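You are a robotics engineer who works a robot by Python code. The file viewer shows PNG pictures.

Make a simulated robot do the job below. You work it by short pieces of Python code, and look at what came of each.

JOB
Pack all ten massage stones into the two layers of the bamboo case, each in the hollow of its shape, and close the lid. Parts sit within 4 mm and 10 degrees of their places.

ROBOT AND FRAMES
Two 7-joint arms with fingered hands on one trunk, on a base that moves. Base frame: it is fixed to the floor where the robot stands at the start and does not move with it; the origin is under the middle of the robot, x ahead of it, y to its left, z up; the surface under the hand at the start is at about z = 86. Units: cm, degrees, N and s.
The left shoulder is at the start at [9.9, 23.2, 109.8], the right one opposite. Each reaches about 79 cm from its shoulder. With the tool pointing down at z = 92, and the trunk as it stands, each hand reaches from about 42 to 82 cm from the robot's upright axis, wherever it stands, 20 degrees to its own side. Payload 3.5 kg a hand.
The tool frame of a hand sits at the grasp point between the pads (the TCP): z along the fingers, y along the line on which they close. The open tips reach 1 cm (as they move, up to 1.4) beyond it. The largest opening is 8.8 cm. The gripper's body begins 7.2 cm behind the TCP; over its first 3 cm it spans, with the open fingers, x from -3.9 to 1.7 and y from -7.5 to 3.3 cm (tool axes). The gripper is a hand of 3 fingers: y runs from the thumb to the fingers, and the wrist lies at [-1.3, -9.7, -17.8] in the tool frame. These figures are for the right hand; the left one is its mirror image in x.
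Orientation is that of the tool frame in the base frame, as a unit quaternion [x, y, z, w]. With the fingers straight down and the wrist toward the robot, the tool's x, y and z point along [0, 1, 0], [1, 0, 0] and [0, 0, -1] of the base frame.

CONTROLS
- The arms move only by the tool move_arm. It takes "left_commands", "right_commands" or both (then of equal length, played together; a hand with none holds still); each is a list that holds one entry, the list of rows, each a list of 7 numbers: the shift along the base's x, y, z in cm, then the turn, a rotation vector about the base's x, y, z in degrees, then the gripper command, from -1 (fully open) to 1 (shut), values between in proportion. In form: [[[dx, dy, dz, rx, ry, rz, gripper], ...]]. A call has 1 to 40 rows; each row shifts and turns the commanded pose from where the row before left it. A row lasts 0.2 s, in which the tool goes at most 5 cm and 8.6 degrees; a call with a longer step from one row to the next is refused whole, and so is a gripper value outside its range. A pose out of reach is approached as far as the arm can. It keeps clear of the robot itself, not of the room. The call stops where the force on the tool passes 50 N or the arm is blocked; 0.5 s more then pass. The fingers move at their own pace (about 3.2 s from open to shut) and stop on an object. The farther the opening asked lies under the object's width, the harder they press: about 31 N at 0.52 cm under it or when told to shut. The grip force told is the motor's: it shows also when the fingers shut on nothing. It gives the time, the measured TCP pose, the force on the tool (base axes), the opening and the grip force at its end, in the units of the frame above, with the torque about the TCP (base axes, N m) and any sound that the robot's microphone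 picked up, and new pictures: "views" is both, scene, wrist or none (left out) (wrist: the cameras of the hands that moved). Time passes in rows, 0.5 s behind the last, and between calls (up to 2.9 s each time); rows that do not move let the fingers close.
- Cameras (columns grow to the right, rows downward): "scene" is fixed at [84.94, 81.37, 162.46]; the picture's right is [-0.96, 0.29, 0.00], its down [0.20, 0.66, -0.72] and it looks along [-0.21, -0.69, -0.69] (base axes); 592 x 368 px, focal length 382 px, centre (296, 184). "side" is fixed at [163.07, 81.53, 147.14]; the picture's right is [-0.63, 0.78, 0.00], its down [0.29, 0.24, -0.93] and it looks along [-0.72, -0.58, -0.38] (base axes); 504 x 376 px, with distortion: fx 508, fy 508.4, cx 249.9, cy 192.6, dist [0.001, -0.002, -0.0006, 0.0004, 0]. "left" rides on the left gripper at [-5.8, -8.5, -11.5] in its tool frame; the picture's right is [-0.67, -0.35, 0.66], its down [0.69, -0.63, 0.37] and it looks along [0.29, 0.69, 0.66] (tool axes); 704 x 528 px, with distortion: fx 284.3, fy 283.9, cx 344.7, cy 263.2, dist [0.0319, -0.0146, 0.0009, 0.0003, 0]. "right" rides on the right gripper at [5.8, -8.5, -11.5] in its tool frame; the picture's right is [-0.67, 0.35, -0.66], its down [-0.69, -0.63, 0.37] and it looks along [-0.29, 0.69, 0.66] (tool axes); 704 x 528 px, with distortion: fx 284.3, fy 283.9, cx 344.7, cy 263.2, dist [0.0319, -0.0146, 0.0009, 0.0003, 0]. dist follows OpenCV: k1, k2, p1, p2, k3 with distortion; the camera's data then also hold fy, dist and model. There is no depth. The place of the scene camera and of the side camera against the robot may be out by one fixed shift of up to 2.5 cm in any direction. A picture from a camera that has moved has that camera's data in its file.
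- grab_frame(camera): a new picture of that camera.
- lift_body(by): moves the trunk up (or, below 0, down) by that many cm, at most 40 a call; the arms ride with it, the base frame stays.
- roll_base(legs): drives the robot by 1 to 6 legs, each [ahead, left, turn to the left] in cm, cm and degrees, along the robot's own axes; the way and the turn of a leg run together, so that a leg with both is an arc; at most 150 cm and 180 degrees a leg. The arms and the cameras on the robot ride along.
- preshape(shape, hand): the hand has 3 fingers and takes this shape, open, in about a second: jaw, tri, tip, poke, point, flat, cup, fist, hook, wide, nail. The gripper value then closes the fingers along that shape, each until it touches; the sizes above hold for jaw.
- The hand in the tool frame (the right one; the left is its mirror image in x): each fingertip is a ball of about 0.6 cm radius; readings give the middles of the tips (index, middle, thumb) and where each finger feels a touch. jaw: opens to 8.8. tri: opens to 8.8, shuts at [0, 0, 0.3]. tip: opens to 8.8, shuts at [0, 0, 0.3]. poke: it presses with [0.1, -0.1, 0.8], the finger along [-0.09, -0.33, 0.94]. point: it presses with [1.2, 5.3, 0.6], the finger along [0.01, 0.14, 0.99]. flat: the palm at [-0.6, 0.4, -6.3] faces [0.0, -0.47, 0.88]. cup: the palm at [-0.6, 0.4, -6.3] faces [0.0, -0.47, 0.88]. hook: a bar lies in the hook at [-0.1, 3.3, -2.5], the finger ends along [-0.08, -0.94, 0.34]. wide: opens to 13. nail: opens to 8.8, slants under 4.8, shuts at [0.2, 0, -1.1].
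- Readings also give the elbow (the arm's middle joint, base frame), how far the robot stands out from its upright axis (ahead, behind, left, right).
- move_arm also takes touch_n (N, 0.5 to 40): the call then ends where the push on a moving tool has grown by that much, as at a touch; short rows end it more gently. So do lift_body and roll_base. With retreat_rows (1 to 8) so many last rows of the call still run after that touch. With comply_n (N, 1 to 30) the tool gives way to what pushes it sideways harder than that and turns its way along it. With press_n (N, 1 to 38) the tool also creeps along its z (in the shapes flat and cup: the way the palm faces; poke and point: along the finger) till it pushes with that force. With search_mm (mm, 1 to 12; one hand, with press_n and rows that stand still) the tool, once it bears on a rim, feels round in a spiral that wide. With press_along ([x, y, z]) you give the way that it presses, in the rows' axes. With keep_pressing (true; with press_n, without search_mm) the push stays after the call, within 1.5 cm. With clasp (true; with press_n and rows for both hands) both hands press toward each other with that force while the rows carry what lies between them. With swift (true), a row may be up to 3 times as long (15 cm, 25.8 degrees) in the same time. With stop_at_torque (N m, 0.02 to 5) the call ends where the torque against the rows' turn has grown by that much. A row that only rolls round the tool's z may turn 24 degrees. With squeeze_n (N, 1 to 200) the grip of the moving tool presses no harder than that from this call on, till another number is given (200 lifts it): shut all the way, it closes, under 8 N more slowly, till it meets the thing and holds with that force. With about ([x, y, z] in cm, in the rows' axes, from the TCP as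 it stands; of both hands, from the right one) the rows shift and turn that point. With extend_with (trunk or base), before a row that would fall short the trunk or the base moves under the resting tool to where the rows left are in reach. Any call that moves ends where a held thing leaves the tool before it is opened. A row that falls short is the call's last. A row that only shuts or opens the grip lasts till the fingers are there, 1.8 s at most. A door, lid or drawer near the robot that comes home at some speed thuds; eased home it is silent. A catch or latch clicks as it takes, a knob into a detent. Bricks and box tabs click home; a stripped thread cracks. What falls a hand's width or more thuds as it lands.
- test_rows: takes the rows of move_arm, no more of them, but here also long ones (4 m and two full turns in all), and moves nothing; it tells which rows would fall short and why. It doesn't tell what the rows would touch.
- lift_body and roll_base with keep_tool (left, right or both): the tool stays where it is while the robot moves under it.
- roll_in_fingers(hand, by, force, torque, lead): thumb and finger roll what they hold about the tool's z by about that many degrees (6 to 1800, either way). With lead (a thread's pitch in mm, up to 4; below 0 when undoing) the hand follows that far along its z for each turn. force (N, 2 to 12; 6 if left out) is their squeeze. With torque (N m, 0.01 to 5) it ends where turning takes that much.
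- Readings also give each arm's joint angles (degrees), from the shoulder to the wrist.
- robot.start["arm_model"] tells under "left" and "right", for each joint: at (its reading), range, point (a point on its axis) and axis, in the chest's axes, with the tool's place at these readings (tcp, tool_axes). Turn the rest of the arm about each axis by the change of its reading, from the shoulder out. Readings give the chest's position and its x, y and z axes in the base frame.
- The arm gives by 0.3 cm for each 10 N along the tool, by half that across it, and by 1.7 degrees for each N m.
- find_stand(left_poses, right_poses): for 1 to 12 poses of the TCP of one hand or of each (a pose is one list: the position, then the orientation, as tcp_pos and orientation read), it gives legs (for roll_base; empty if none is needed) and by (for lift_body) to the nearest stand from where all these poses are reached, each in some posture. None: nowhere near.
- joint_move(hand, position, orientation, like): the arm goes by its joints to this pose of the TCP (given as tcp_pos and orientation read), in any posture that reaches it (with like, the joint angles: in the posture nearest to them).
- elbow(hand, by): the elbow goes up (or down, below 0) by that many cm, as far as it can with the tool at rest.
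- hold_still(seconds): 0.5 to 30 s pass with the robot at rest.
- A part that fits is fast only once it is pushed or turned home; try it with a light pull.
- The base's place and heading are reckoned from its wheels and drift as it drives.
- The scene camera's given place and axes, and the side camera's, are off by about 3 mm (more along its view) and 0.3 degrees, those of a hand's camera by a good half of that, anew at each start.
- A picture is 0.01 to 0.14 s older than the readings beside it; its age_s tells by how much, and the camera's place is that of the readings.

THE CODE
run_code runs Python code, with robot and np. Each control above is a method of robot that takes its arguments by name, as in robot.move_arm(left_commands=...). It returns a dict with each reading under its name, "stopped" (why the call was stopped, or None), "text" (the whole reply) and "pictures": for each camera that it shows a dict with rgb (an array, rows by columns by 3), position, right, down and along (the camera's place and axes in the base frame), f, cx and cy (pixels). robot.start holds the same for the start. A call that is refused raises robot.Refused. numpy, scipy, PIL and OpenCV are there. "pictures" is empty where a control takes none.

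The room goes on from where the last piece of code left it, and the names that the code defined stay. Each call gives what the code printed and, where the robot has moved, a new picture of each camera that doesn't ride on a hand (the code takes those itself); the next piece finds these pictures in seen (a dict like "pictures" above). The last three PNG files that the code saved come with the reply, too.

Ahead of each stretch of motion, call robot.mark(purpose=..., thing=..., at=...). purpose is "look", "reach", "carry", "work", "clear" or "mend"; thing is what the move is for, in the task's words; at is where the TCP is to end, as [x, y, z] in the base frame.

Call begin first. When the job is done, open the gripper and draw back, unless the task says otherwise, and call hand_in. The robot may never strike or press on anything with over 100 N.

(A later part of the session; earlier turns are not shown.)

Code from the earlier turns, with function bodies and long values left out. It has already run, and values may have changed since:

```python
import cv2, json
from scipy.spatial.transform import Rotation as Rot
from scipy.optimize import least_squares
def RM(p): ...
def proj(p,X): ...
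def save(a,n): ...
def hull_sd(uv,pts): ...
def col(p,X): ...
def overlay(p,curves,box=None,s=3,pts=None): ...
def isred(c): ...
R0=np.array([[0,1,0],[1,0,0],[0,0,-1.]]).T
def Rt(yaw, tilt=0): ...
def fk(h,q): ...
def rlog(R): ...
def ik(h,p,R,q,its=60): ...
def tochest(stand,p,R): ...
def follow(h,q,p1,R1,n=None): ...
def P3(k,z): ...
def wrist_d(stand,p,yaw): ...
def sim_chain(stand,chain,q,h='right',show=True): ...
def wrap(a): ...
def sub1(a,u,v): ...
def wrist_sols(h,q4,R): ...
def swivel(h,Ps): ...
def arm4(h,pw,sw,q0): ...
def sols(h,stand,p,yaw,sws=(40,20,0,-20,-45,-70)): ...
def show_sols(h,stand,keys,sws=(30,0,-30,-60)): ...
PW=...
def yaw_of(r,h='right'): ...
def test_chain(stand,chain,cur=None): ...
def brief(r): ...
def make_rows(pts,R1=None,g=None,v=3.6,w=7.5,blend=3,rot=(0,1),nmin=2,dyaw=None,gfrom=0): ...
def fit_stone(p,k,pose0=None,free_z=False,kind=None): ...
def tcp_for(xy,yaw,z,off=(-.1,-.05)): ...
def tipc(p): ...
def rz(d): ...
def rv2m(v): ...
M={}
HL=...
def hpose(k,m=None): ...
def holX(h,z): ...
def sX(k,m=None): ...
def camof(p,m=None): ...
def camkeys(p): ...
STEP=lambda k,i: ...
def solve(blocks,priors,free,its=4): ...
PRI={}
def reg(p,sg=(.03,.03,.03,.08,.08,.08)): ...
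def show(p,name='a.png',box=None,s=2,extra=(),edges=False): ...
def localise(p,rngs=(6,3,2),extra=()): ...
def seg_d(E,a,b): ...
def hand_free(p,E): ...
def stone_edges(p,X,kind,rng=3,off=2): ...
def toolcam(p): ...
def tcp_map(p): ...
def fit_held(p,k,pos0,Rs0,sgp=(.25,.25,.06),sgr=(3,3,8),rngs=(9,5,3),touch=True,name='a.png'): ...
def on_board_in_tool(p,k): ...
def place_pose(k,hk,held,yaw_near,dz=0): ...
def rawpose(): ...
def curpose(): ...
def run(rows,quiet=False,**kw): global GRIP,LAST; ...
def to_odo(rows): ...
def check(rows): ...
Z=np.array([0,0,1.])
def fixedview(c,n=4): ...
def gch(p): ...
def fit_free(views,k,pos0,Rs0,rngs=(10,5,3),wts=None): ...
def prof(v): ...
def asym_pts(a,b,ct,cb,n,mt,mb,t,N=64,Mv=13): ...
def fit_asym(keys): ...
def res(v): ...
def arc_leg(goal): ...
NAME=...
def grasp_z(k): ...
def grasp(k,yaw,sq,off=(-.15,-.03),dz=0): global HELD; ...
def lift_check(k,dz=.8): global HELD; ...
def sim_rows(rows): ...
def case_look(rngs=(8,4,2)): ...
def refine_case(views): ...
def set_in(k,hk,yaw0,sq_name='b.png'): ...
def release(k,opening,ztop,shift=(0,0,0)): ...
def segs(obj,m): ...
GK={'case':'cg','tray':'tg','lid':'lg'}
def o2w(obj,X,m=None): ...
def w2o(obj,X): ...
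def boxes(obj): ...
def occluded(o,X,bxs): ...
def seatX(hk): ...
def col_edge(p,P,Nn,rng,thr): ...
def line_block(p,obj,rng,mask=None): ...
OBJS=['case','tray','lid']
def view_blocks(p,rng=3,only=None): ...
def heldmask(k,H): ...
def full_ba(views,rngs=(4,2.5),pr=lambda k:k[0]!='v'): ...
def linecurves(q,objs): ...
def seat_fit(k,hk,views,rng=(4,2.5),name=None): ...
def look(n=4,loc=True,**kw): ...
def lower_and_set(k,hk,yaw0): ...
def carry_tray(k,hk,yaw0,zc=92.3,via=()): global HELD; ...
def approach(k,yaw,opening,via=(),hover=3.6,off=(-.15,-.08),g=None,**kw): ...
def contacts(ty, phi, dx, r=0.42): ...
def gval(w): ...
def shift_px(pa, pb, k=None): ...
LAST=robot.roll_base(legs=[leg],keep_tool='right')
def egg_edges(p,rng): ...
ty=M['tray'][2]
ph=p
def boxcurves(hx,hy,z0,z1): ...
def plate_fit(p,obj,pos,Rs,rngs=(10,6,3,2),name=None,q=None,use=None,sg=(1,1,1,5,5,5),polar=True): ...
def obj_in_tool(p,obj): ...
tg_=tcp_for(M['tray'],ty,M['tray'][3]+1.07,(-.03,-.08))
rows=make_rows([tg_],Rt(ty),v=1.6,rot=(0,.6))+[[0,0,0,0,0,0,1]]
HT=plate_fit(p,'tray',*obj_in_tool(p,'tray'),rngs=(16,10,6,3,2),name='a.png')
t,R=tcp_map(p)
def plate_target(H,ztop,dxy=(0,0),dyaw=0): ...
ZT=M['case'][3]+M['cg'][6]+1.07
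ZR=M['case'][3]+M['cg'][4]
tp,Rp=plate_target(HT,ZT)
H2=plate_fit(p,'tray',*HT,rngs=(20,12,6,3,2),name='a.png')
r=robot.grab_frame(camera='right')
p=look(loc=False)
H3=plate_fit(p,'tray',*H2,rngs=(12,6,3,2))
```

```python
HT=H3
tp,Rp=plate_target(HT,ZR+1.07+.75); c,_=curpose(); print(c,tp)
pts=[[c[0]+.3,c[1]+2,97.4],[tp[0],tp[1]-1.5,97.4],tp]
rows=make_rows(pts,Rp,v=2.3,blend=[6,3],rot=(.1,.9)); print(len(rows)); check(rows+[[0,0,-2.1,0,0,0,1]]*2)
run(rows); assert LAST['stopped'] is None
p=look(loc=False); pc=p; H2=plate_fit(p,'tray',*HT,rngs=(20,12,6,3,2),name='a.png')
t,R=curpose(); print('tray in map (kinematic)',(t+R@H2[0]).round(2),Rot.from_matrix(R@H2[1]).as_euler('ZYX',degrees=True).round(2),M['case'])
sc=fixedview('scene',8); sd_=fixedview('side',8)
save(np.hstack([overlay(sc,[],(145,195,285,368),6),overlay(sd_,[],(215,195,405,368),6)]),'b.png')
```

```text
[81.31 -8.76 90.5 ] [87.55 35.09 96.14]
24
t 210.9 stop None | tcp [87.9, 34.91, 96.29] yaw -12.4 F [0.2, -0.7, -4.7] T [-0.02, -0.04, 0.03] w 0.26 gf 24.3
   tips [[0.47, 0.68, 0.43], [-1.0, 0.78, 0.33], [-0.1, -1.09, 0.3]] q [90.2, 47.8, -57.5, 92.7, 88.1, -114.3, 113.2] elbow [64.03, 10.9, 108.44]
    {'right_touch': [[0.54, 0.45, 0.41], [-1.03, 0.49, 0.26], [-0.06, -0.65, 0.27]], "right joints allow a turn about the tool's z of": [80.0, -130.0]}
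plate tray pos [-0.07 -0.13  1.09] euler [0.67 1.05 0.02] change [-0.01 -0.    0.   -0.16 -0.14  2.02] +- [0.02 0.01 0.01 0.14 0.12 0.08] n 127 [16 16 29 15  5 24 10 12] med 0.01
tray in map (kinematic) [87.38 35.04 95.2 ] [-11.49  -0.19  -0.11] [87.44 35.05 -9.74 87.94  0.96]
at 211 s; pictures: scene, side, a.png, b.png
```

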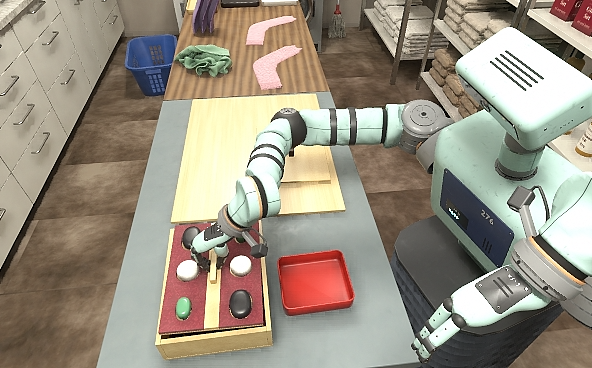

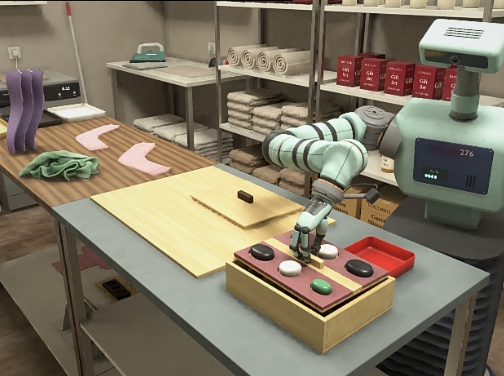

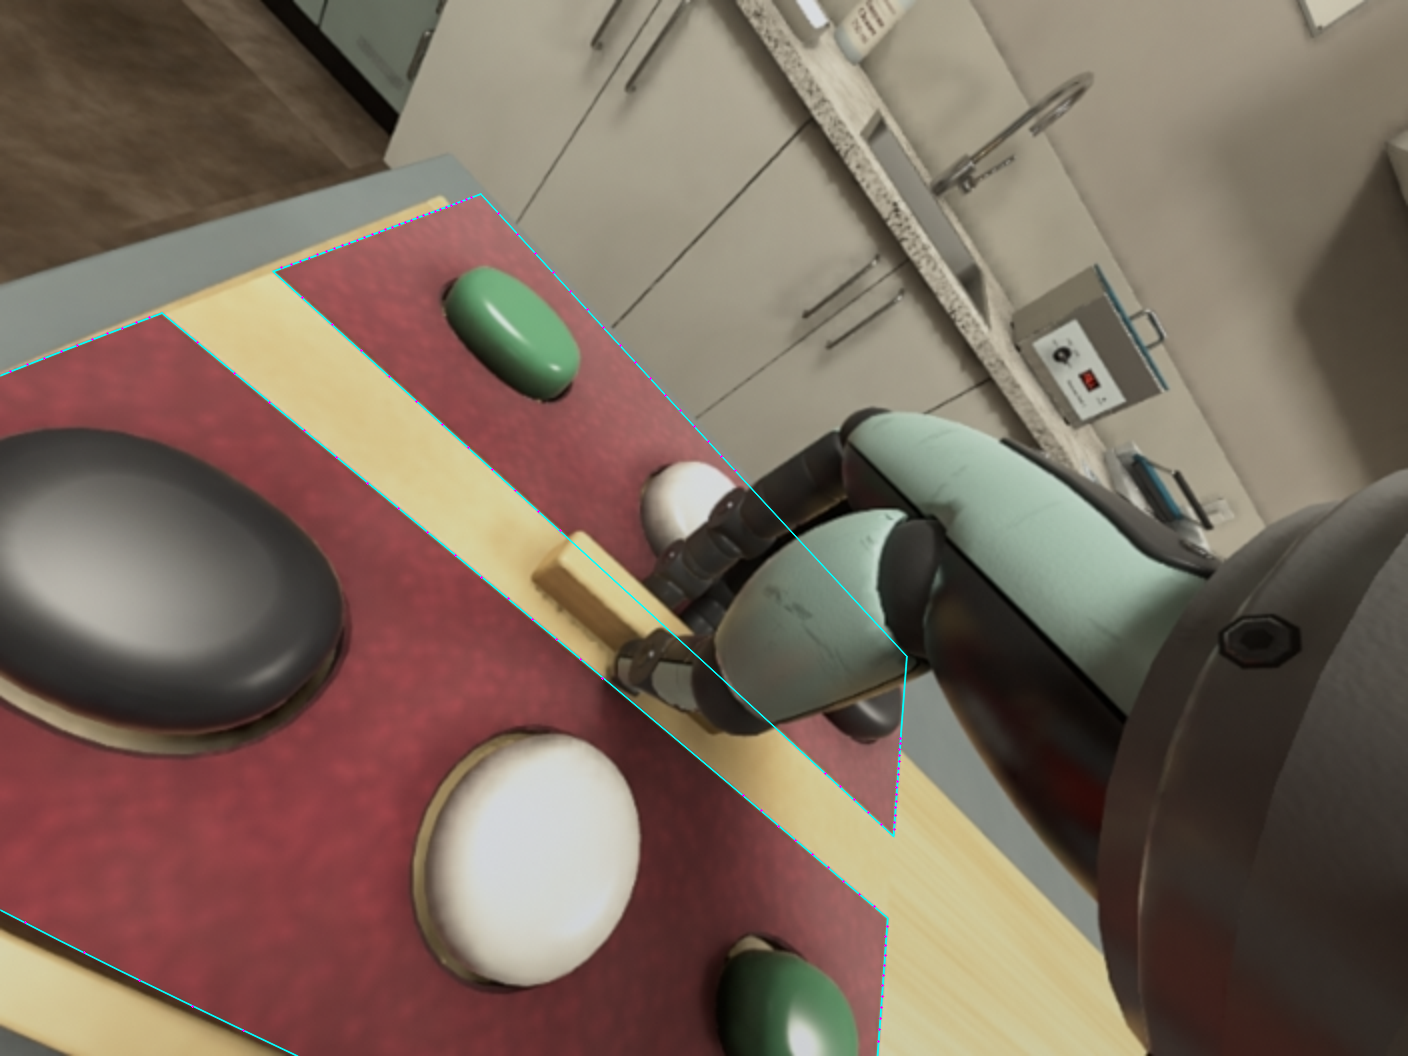

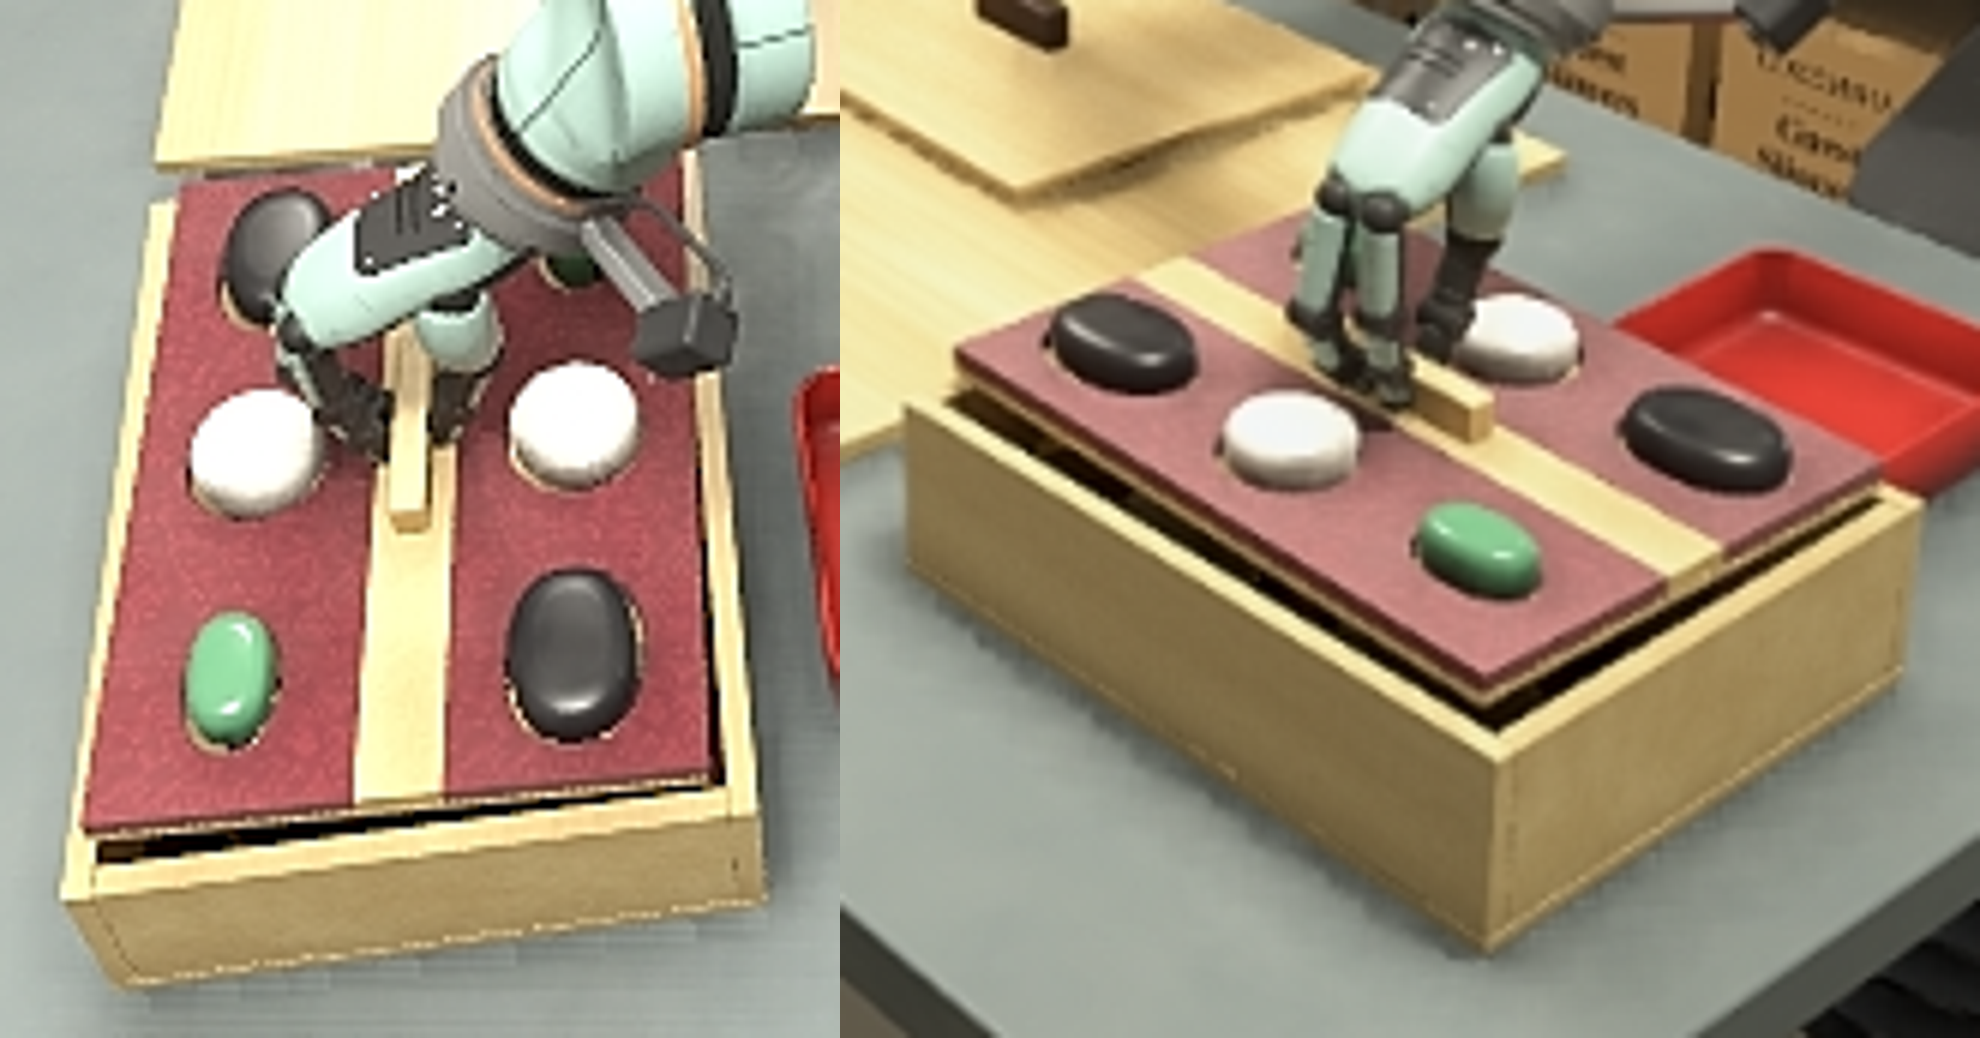

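```python
def plate_hull(c,obj,H):
    x,y=M[GK[obj]][:2]; s=np.linspace(-1,1,25); X=np.vstack([np.c_[s*x,0*s+y,0*s],np.c_[0*s+x,-s*y,0*s],np.c_[-s*x,0*s-y,0*s],np.c_[0*s-x,s*y,0*s]])
    return proj(c,X@H[1].T+H[0]).astype(np.float32)
def loc_case(p,obj,H,rngs=(5,3,2),name=None):
    poly=plate_hull(toolcam(p),obj,H)
    mask=lambda E,ii:np.array([cv2.pointPolygonTest(poly,(float(e[0]),float(e[1])),True)<-2.2 for e in E])&(ii%7<4)
    for rng in rngs:
        B,E=line_block(p,'case',rng,mask); B=[(b[0],b[1],1.) for b in B]; sd,med=solve(B,PRI,[p['id']],3)
    p['edges']=E; p['loc']=True; t,R=tcp_map(p)
    print('loc',M[p['id']].round(2),'+-',sd[p['id']].round(2),len(E),med)
    rep(t+R@H[0],R@H[1],'hand cam')
    if name: q=camof(p); save(overlay(q,linecurves(q,['case']),None,2,E),name)
def rep(P,R,lab):
    print(lab,'-> in case frame',w2o('case',P).round(2),'yaw,pitch,roll',Rot.from_matrix(rz(M['case'][2]).T@R).as_euler('ZYX',degrees=True).round(2))
def case_fixed(q,obj,P,R,rng=1.5):
    """shift of the case rim as one fixed camera sees it"""
    Sg=segs('case',M); Sg=Sg[np.arange(len(Sg))%7<4]; ts=np.linspace(.04,.96,24); ii=np.repeat(np.arange(len(Sg)),len(ts)); tt=np.tile(ts,len(Sg))
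    X=Sg[ii,0]*(1-tt)[:,None]+Sg[ii,1]*tt[:,None]; D=(Sg[ii,1]-Sg[ii,0])*.002; v=np.zeros(3)
    W=lambda X,v:o2w('case',X@rz(v[2]).T+[v[0],v[1],0]); poly=plate_hull(q,obj,(P,R)); poly2=plate_hull(q,obj,(P-Z*1.07,R))
    for it in range(3):
        Pp=proj(q,W(X,v)); T=proj(q,W(X+D,v))-Pp; T/=np.linalg.norm(T,axis=1,keepdims=True); Nn=np.c_[T[:,1],-T[:,0]]
        E,ok=col_edge(q,Pp,Nn,rng,3.5)
        for pl_ in(poly,poly2): ok&=np.array([cv2.pointPolygonTest(pl_,(float(e[0]),float(e[1])),True)<-1.5 for e in Pp])
        s=least_squares(lambda v:((proj(q,W(X[ok],v))-E[ok])*Nn[ok]).sum(1)/.4,v,loss='cauchy'); v=s.x
    print('   case rim shift',v.round(2),np.bincount(ii[ok],minlength=8),np.median(np.abs(s.fun)*.4).round(2)); return v
HT=H2
rep(t+R@HT[0],R@HT[1],'kinematic')
loc_case(pc,'tray',HT,name='a.png'); t,R=tcp_map(pc)
for nm,q in(('scene',sc),('side',sd_)):
    P_,R_=plate_fit(q,'tray',t+R@HT[0],R@HT[1],rngs=(2,1.5),q=q,sg=(1,1,.03,.05,.05,5)); rep(P_,R_,nm); case_fixed(q,'tray',P_,R_)
```

```text
kinematic -> in case frame [-0.06 -0.02  7.27] yaw,pitch,roll [-1.75 -0.19 -0.11]
loc [-0.08 -0.01 -0.01 -0.    0.02  0.02] +- [0.01 0.04 0.07 0.12 0.12 0.1 ] 12 0.026811225533381503
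hand cam -> in case frame [-0.1   0.01  7.27] yaw,pitch,roll [-1.53 -0.05 -0.19]
plate tray pos [87.34 35.15 95.2 ] euler [-11.42  -0.05  -0.17] change [-0.    0.08 -0.    0.01 -0.   -0.15] +- [0.03 0.04 0.05 0.09 0.08 0.18] n 170 [30 17 30 27 25 16 24  1] med 0.02
scene -> in case frame [-0.11  0.09  7.26] yaw,pitch,roll [-1.68 -0.05 -0.17]
   case rim shift [-0.   -0.04 -0.06] [24 24  0 23 23  0  7  0] 0.24
plate tray pos [87.54 35.24 95.2 ] euler [-11.52  -0.05  -0.19] change [ 0.2   0.16 -0.   -0.   -0.   -0.25] +- [0.08 0.05 0.05 0.07 0.08 0.24] n 163 [29 25 28 16  4 17 28 16] med 0.0
side -> in case frame [0.07 0.2  7.26] yaw,pitch,roll [-1.78 -0.05 -0.19]
   case rim shift [-0.03 -0.03  0.04] [24 24 24 24  1  0  0  1] 0.08
at 211 s; pictures: a.png
```

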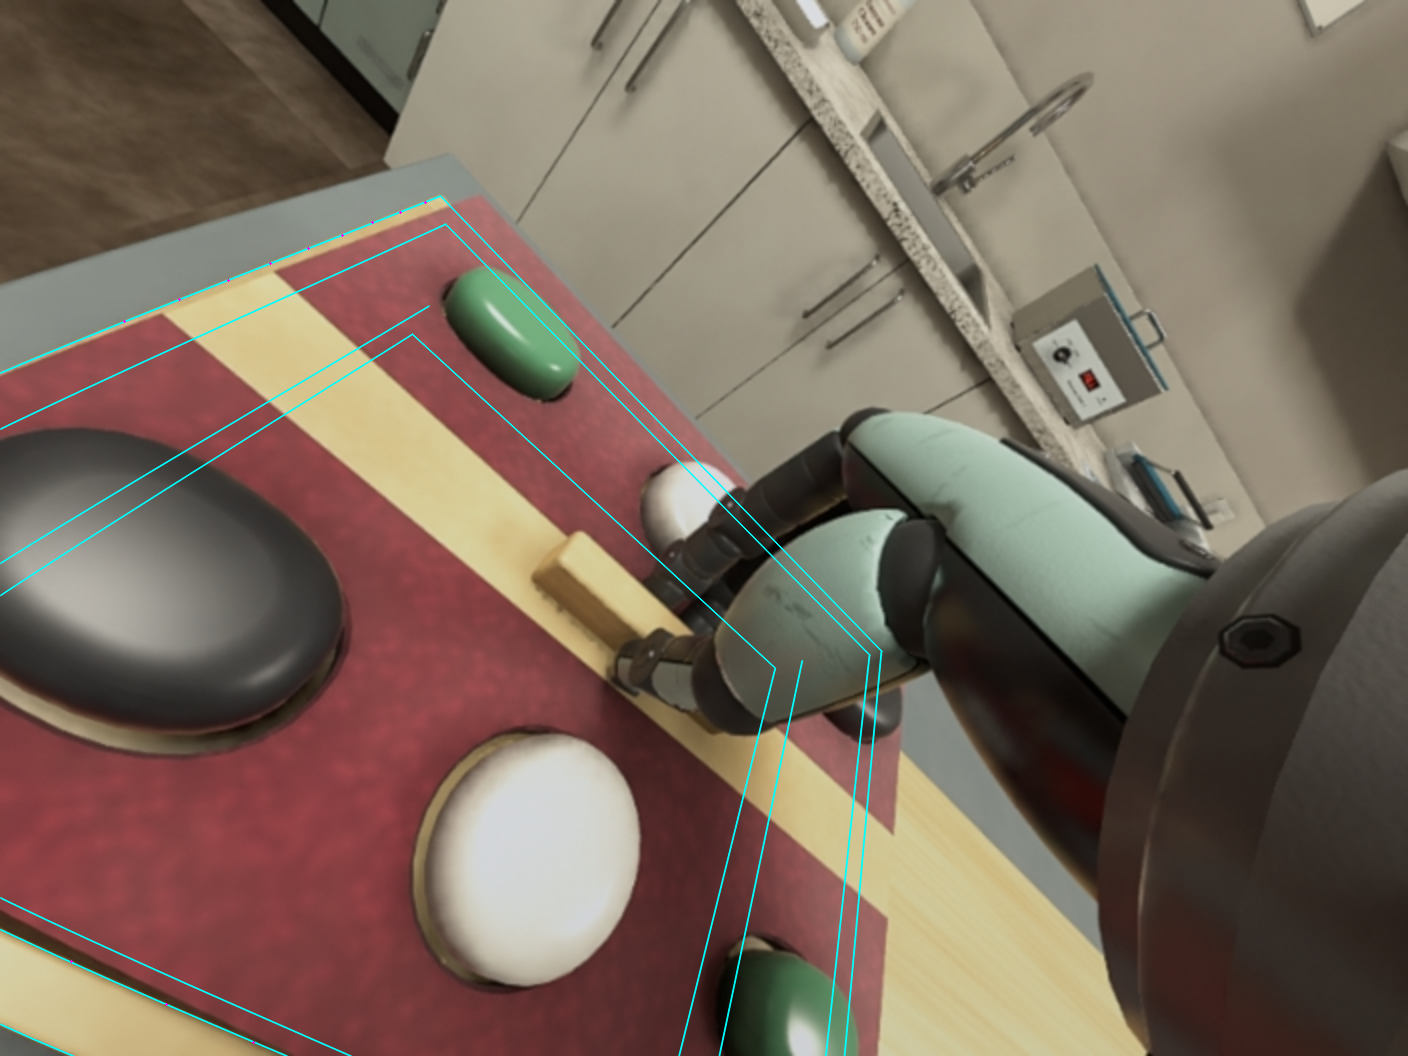

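```python
d=rz(M['case'][2])@np.array([.09,-.01,-.5]); wts=np.array([.15,.35,.35,.15])
run([[*map(float,d*w),0,0,float(1.6*w),1] for w in wts]); assert LAST['stopped'] is None
def measure(obj,H,name='a.png'):
    global sc,sd_
    p=look(loc=False); H=plate_fit(p,obj,*H,rngs=(16,10,6,3,2)); t,R=curpose(); rep(t+R@H[0],R@H[1],'kinematic')
    loc_case(p,obj,H,name=name); t,R=tcp_map(p); sc=fixedview('scene',6); sd_=fixedview('side',6)
    for nm,q in(('scene',sc),('side',sd_)):
        P_,R_=plate_fit(q,obj,t+R@H[0],R@H[1],rngs=(2,1.5),q=q,sg=(1,1,.03,.05,.05,5)); rep(P_,R_,nm)
    save(np.hstack([overlay(sc,[],(145,195,285,368),6),overlay(sd_,[],(215,195,405,368),6)]),'b.png')
    return H
HT=measure('tray',HT)
```

```text
t 211.9 stop None | tcp [87.9, 34.83, 95.61] yaw -11.0 F [-0.4, 0.1, -5.7] T [0.05, -0.01, 0.02] w 0.26 gf 23.6
   tips [[0.47, 0.68, 0.43], [-1.03, 0.95, 0.3], [-0.1, -1.09, 0.3]] q [89.3, 47.9, -57.2, 92.9, 87.1, -112.8, 111.1] elbow [64.0, 10.42, 108.2]
    {'right_touch': [[0.5, 0.52, 0.4], [-1.02, 0.47, 0.41], [-0.03, -0.74, 0.3]], "right joints allow a turn about the tool's z of": [80.0, -130.0]}
plate tray pos [-0.1  -0.13  1.08] euler [1.84 1.15 0.01] change [-0.03 -0.01 -0.01  0.1  -0.01 -1.18] +- [0.02 0.01 0.01 0.14 0.13 0.09] n 128 [16 16 30 15  5 24  9 13] med 0.03
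kinematic -> in case frame [-0.05 -0.13  6.6 ] yaw,pitch,roll [ 0.82  0.23 -0.34]
loc [-0.   -0.03 -0.02 -0.02 -0.03  0.06] +- [0.08 0.04 0.07 0.12 0.11 0.1 ] 10 0.3305156613707897
hand cam -> in case frame [-0.06 -0.02  6.65] yaw,pitch,roll [ 0.83  0.2  -0.35]
plate tray pos [87.36 35.05 94.61] euler [-8.93  0.2  -0.35] change [-0.02  0.01  0.02  0.   -0.   -0.02] +- [0.03 0.05 0.08 0.08 0.08 0.2 ] n 173 [30 19 30 26 23 16 29  0] med 0.02
scene -> in case frame [-0.08 -0.01  6.67] yaw,pitch,roll [ 0.81  0.2  -0.35]
plate tray pos [87.46 35.1  94.59] euler [-8.96  0.2  -0.37] change [ 0.08  0.06  0.   -0.01  0.   -0.05] +- [0.08 0.05 0.05 0.08 0.08 0.24] n 165 [27 25 28 18  4 18 29 16] med 0.01
side -> in case frame [0.01 0.06 6.65] yaw,pitch,roll [ 0.78  0.2  -0.37]
at 212 s; pictures: scene, side, a.png, b.png
```

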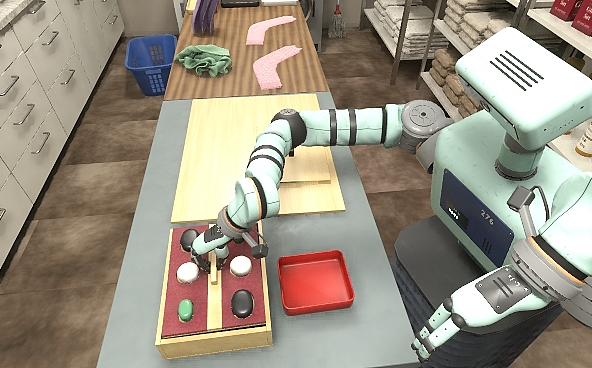

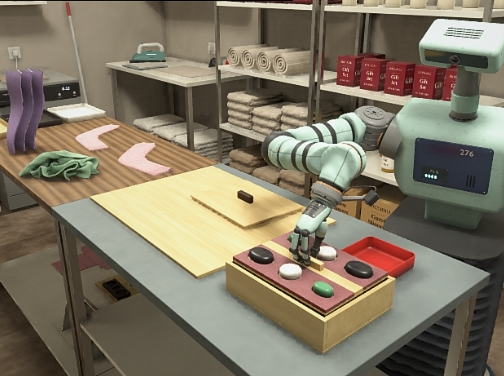

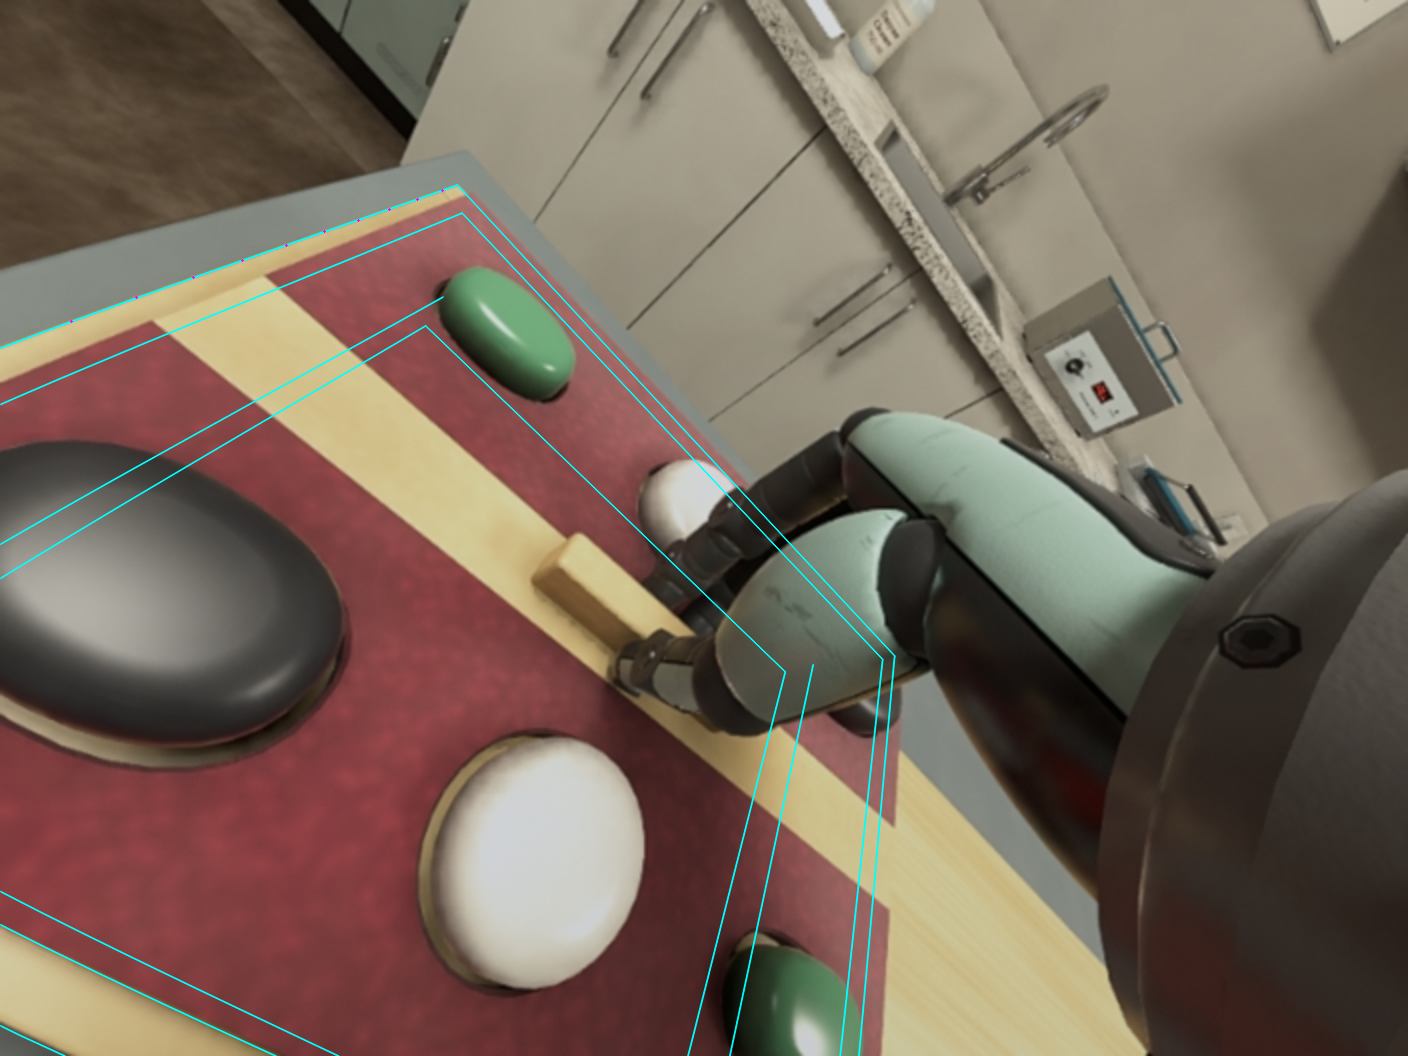

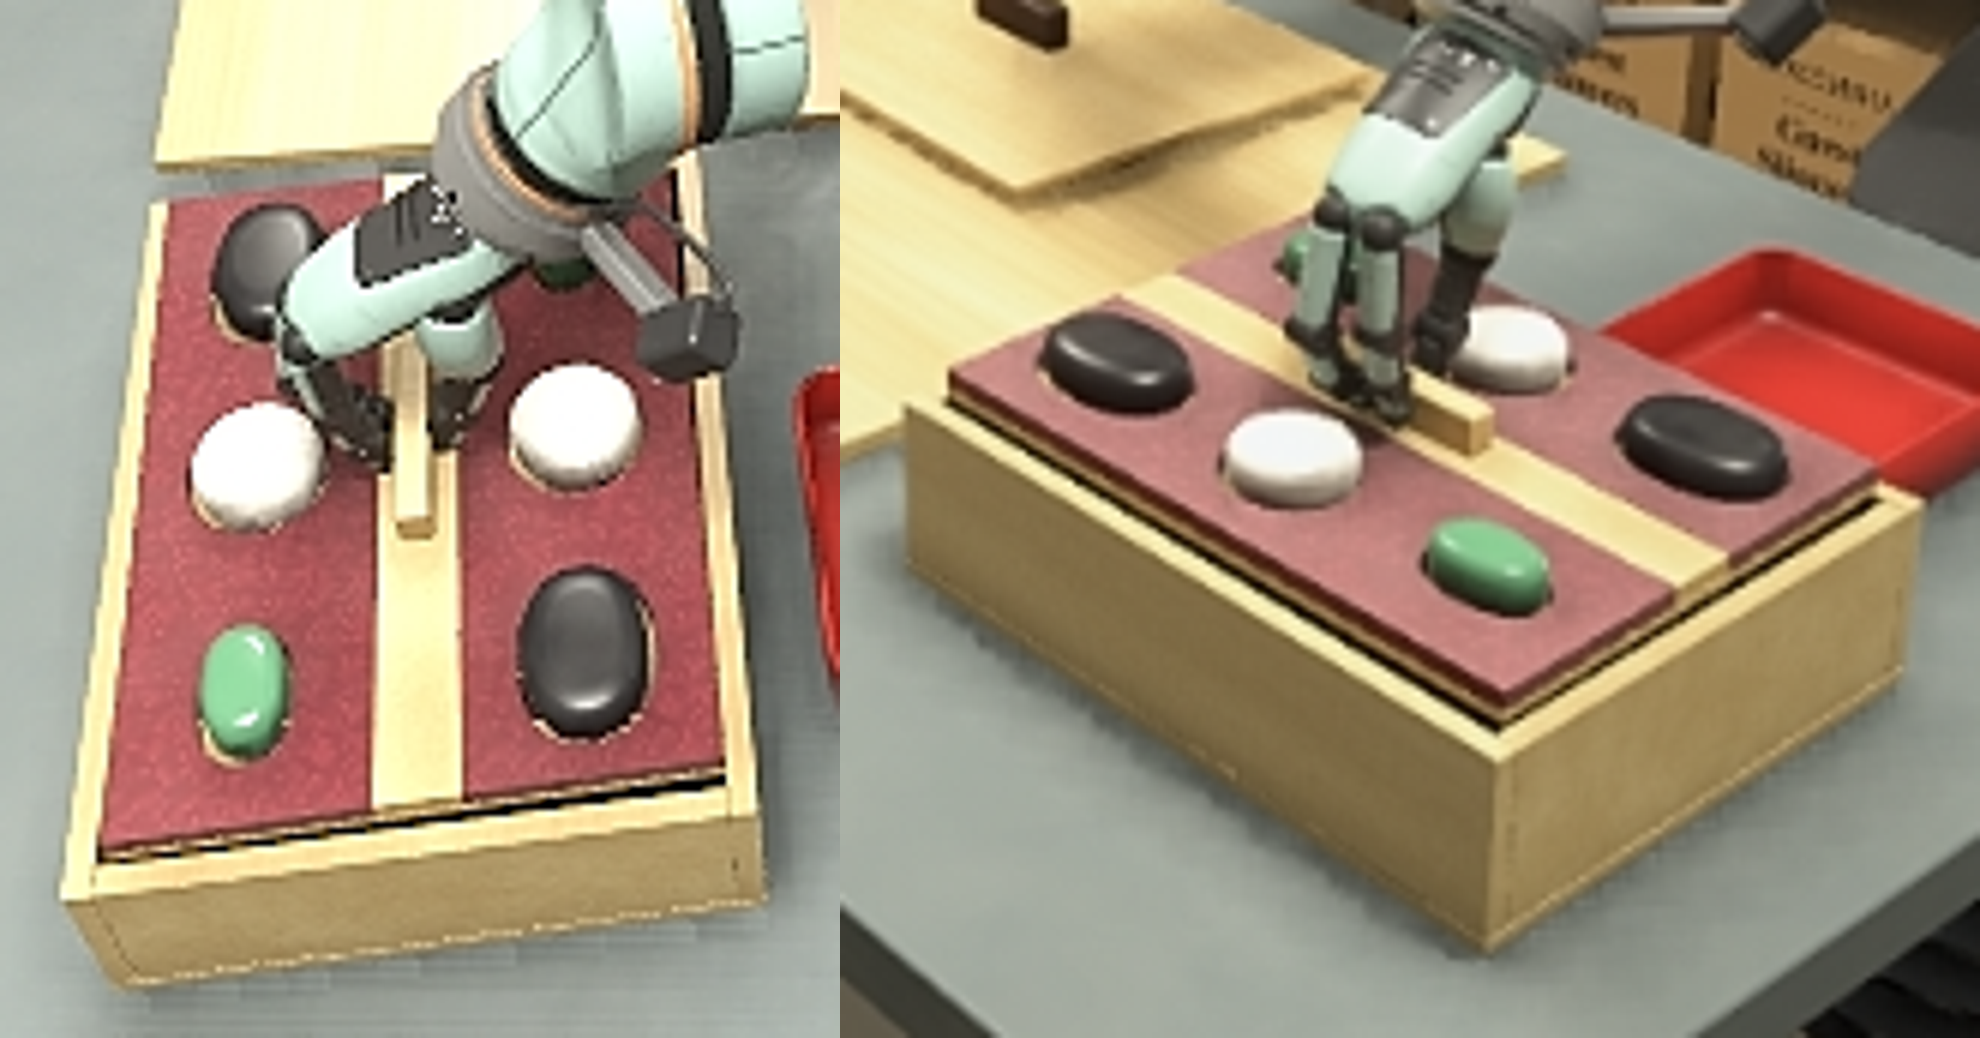

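```python
def incase(H):
    t,R=tcp_map(PW[-1]); return w2o('case',t+R@H[0]),Rot.from_matrix(rz(M['case'][2]).T@R@H[1]).as_euler('ZYX',degrees=True)
d=rz(M['case'][2])@np.array([.05,.01,-.08]); wts=np.array([.15,.35,.35,.15])
run([[*map(float,d*w),0,0,float(-.6*w),1] for w in wts]); assert LAST['stopped'] is None
HT=measure('tray',HT); o,e=incase(HT)
if abs(e[0])*.215+abs(o[0])<.17 and abs(e[0])*.162+abs(o[1])<.17:
    d=rz(M['case'][2])@np.array([-o[0],-o[1],0])*.6
    run([[float(d[0]),float(d[1]),-.12,0,0,0,1],[0,0,-.2,0,0,0,1],[0,0,-.25,0,0,0,1],[0,0,-.35,0,0,0,1]]+[[0,0,-.48,0,0,0,1]]*4+[[0,0,-.3,0,0,0,1]]+[[0,0,-.15,0,0,0,1]]*6,touch_n=3)
    HT=measure('tray',HT)
```

```text
t 212.8 stop None | tcp [87.94, 34.89, 95.55] yaw -11.0 F [-0.5, -0.1, -6.1] T [-0.02, 0.0, -0.01] w 0.26 gf 24.4
   tips [[0.47, 0.68, 0.43], [-1.03, 0.95, 0.3], [-0.1, -1.09, 0.3]] q [89.2, 47.9, -57.2, 92.9, 86.9, -112.7, 111.1] elbow [64.17, 10.6, 108.08]
    {'right_touch': [[0.5, 0.5, 0.37], [-0.99, 0.43, 0.26], [0.0, -0.66, 0.38]], "right joints allow a turn about the tool's z of": [80.0, -130.0]}
plate tray pos [-0.09 -0.12  1.08] euler [ 1.59  1.1  -0.09] change [ 0.01  0.01  0.01 -0.04 -0.1   0.25] +- [0.02 0.01 0.01 0.14 0.12 0.09] n 126 [16 16 30 15  5 22  9 13] med 0.03
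kinematic -> in case frame [-0.01 -0.05  6.53] yaw,pitch,roll [ 0.57  0.03 -0.42]
loc [ 0.02  0.1   0.05  0.03 -0.02  0.03] +- [0.08 0.04 0.07 0.12 0.11 0.1 ] 10 0.005647141937038762
hand cam -> in case frame [ 0.19 -0.06  6.62] yaw,pitch,roll [ 0.65  0.17 -0.37]
plate tray pos [87.4  35.04 94.56] euler [-9.11  0.17 -0.36] change [-0.21  0.08  0.01  0.01 -0.   -0.02] +- [0.03 0.04 0.05 0.08 0.08 0.19] n 170 [30 17 30 25 22 16 30  0] med 0.06
scene -> in case frame [-0.03 -0.01  6.63] yaw,pitch,roll [ 0.63  0.17 -0.36]
plate tray pos [87.56 35.11 94.56] euler [-9.22  0.17 -0.37] change [-0.05  0.15  0.   -0.01  0.   -0.14] +- [0.08 0.05 0.05 0.07 0.08 0.23] n 168 [29 26 28 16  5 18 30 16] med 0.02
side -> in case frame [0.11 0.08 6.62] yaw,pitch,roll [ 0.52  0.17 -0.37]
at 213 s; pictures: scene, side, a.png, b.png
```

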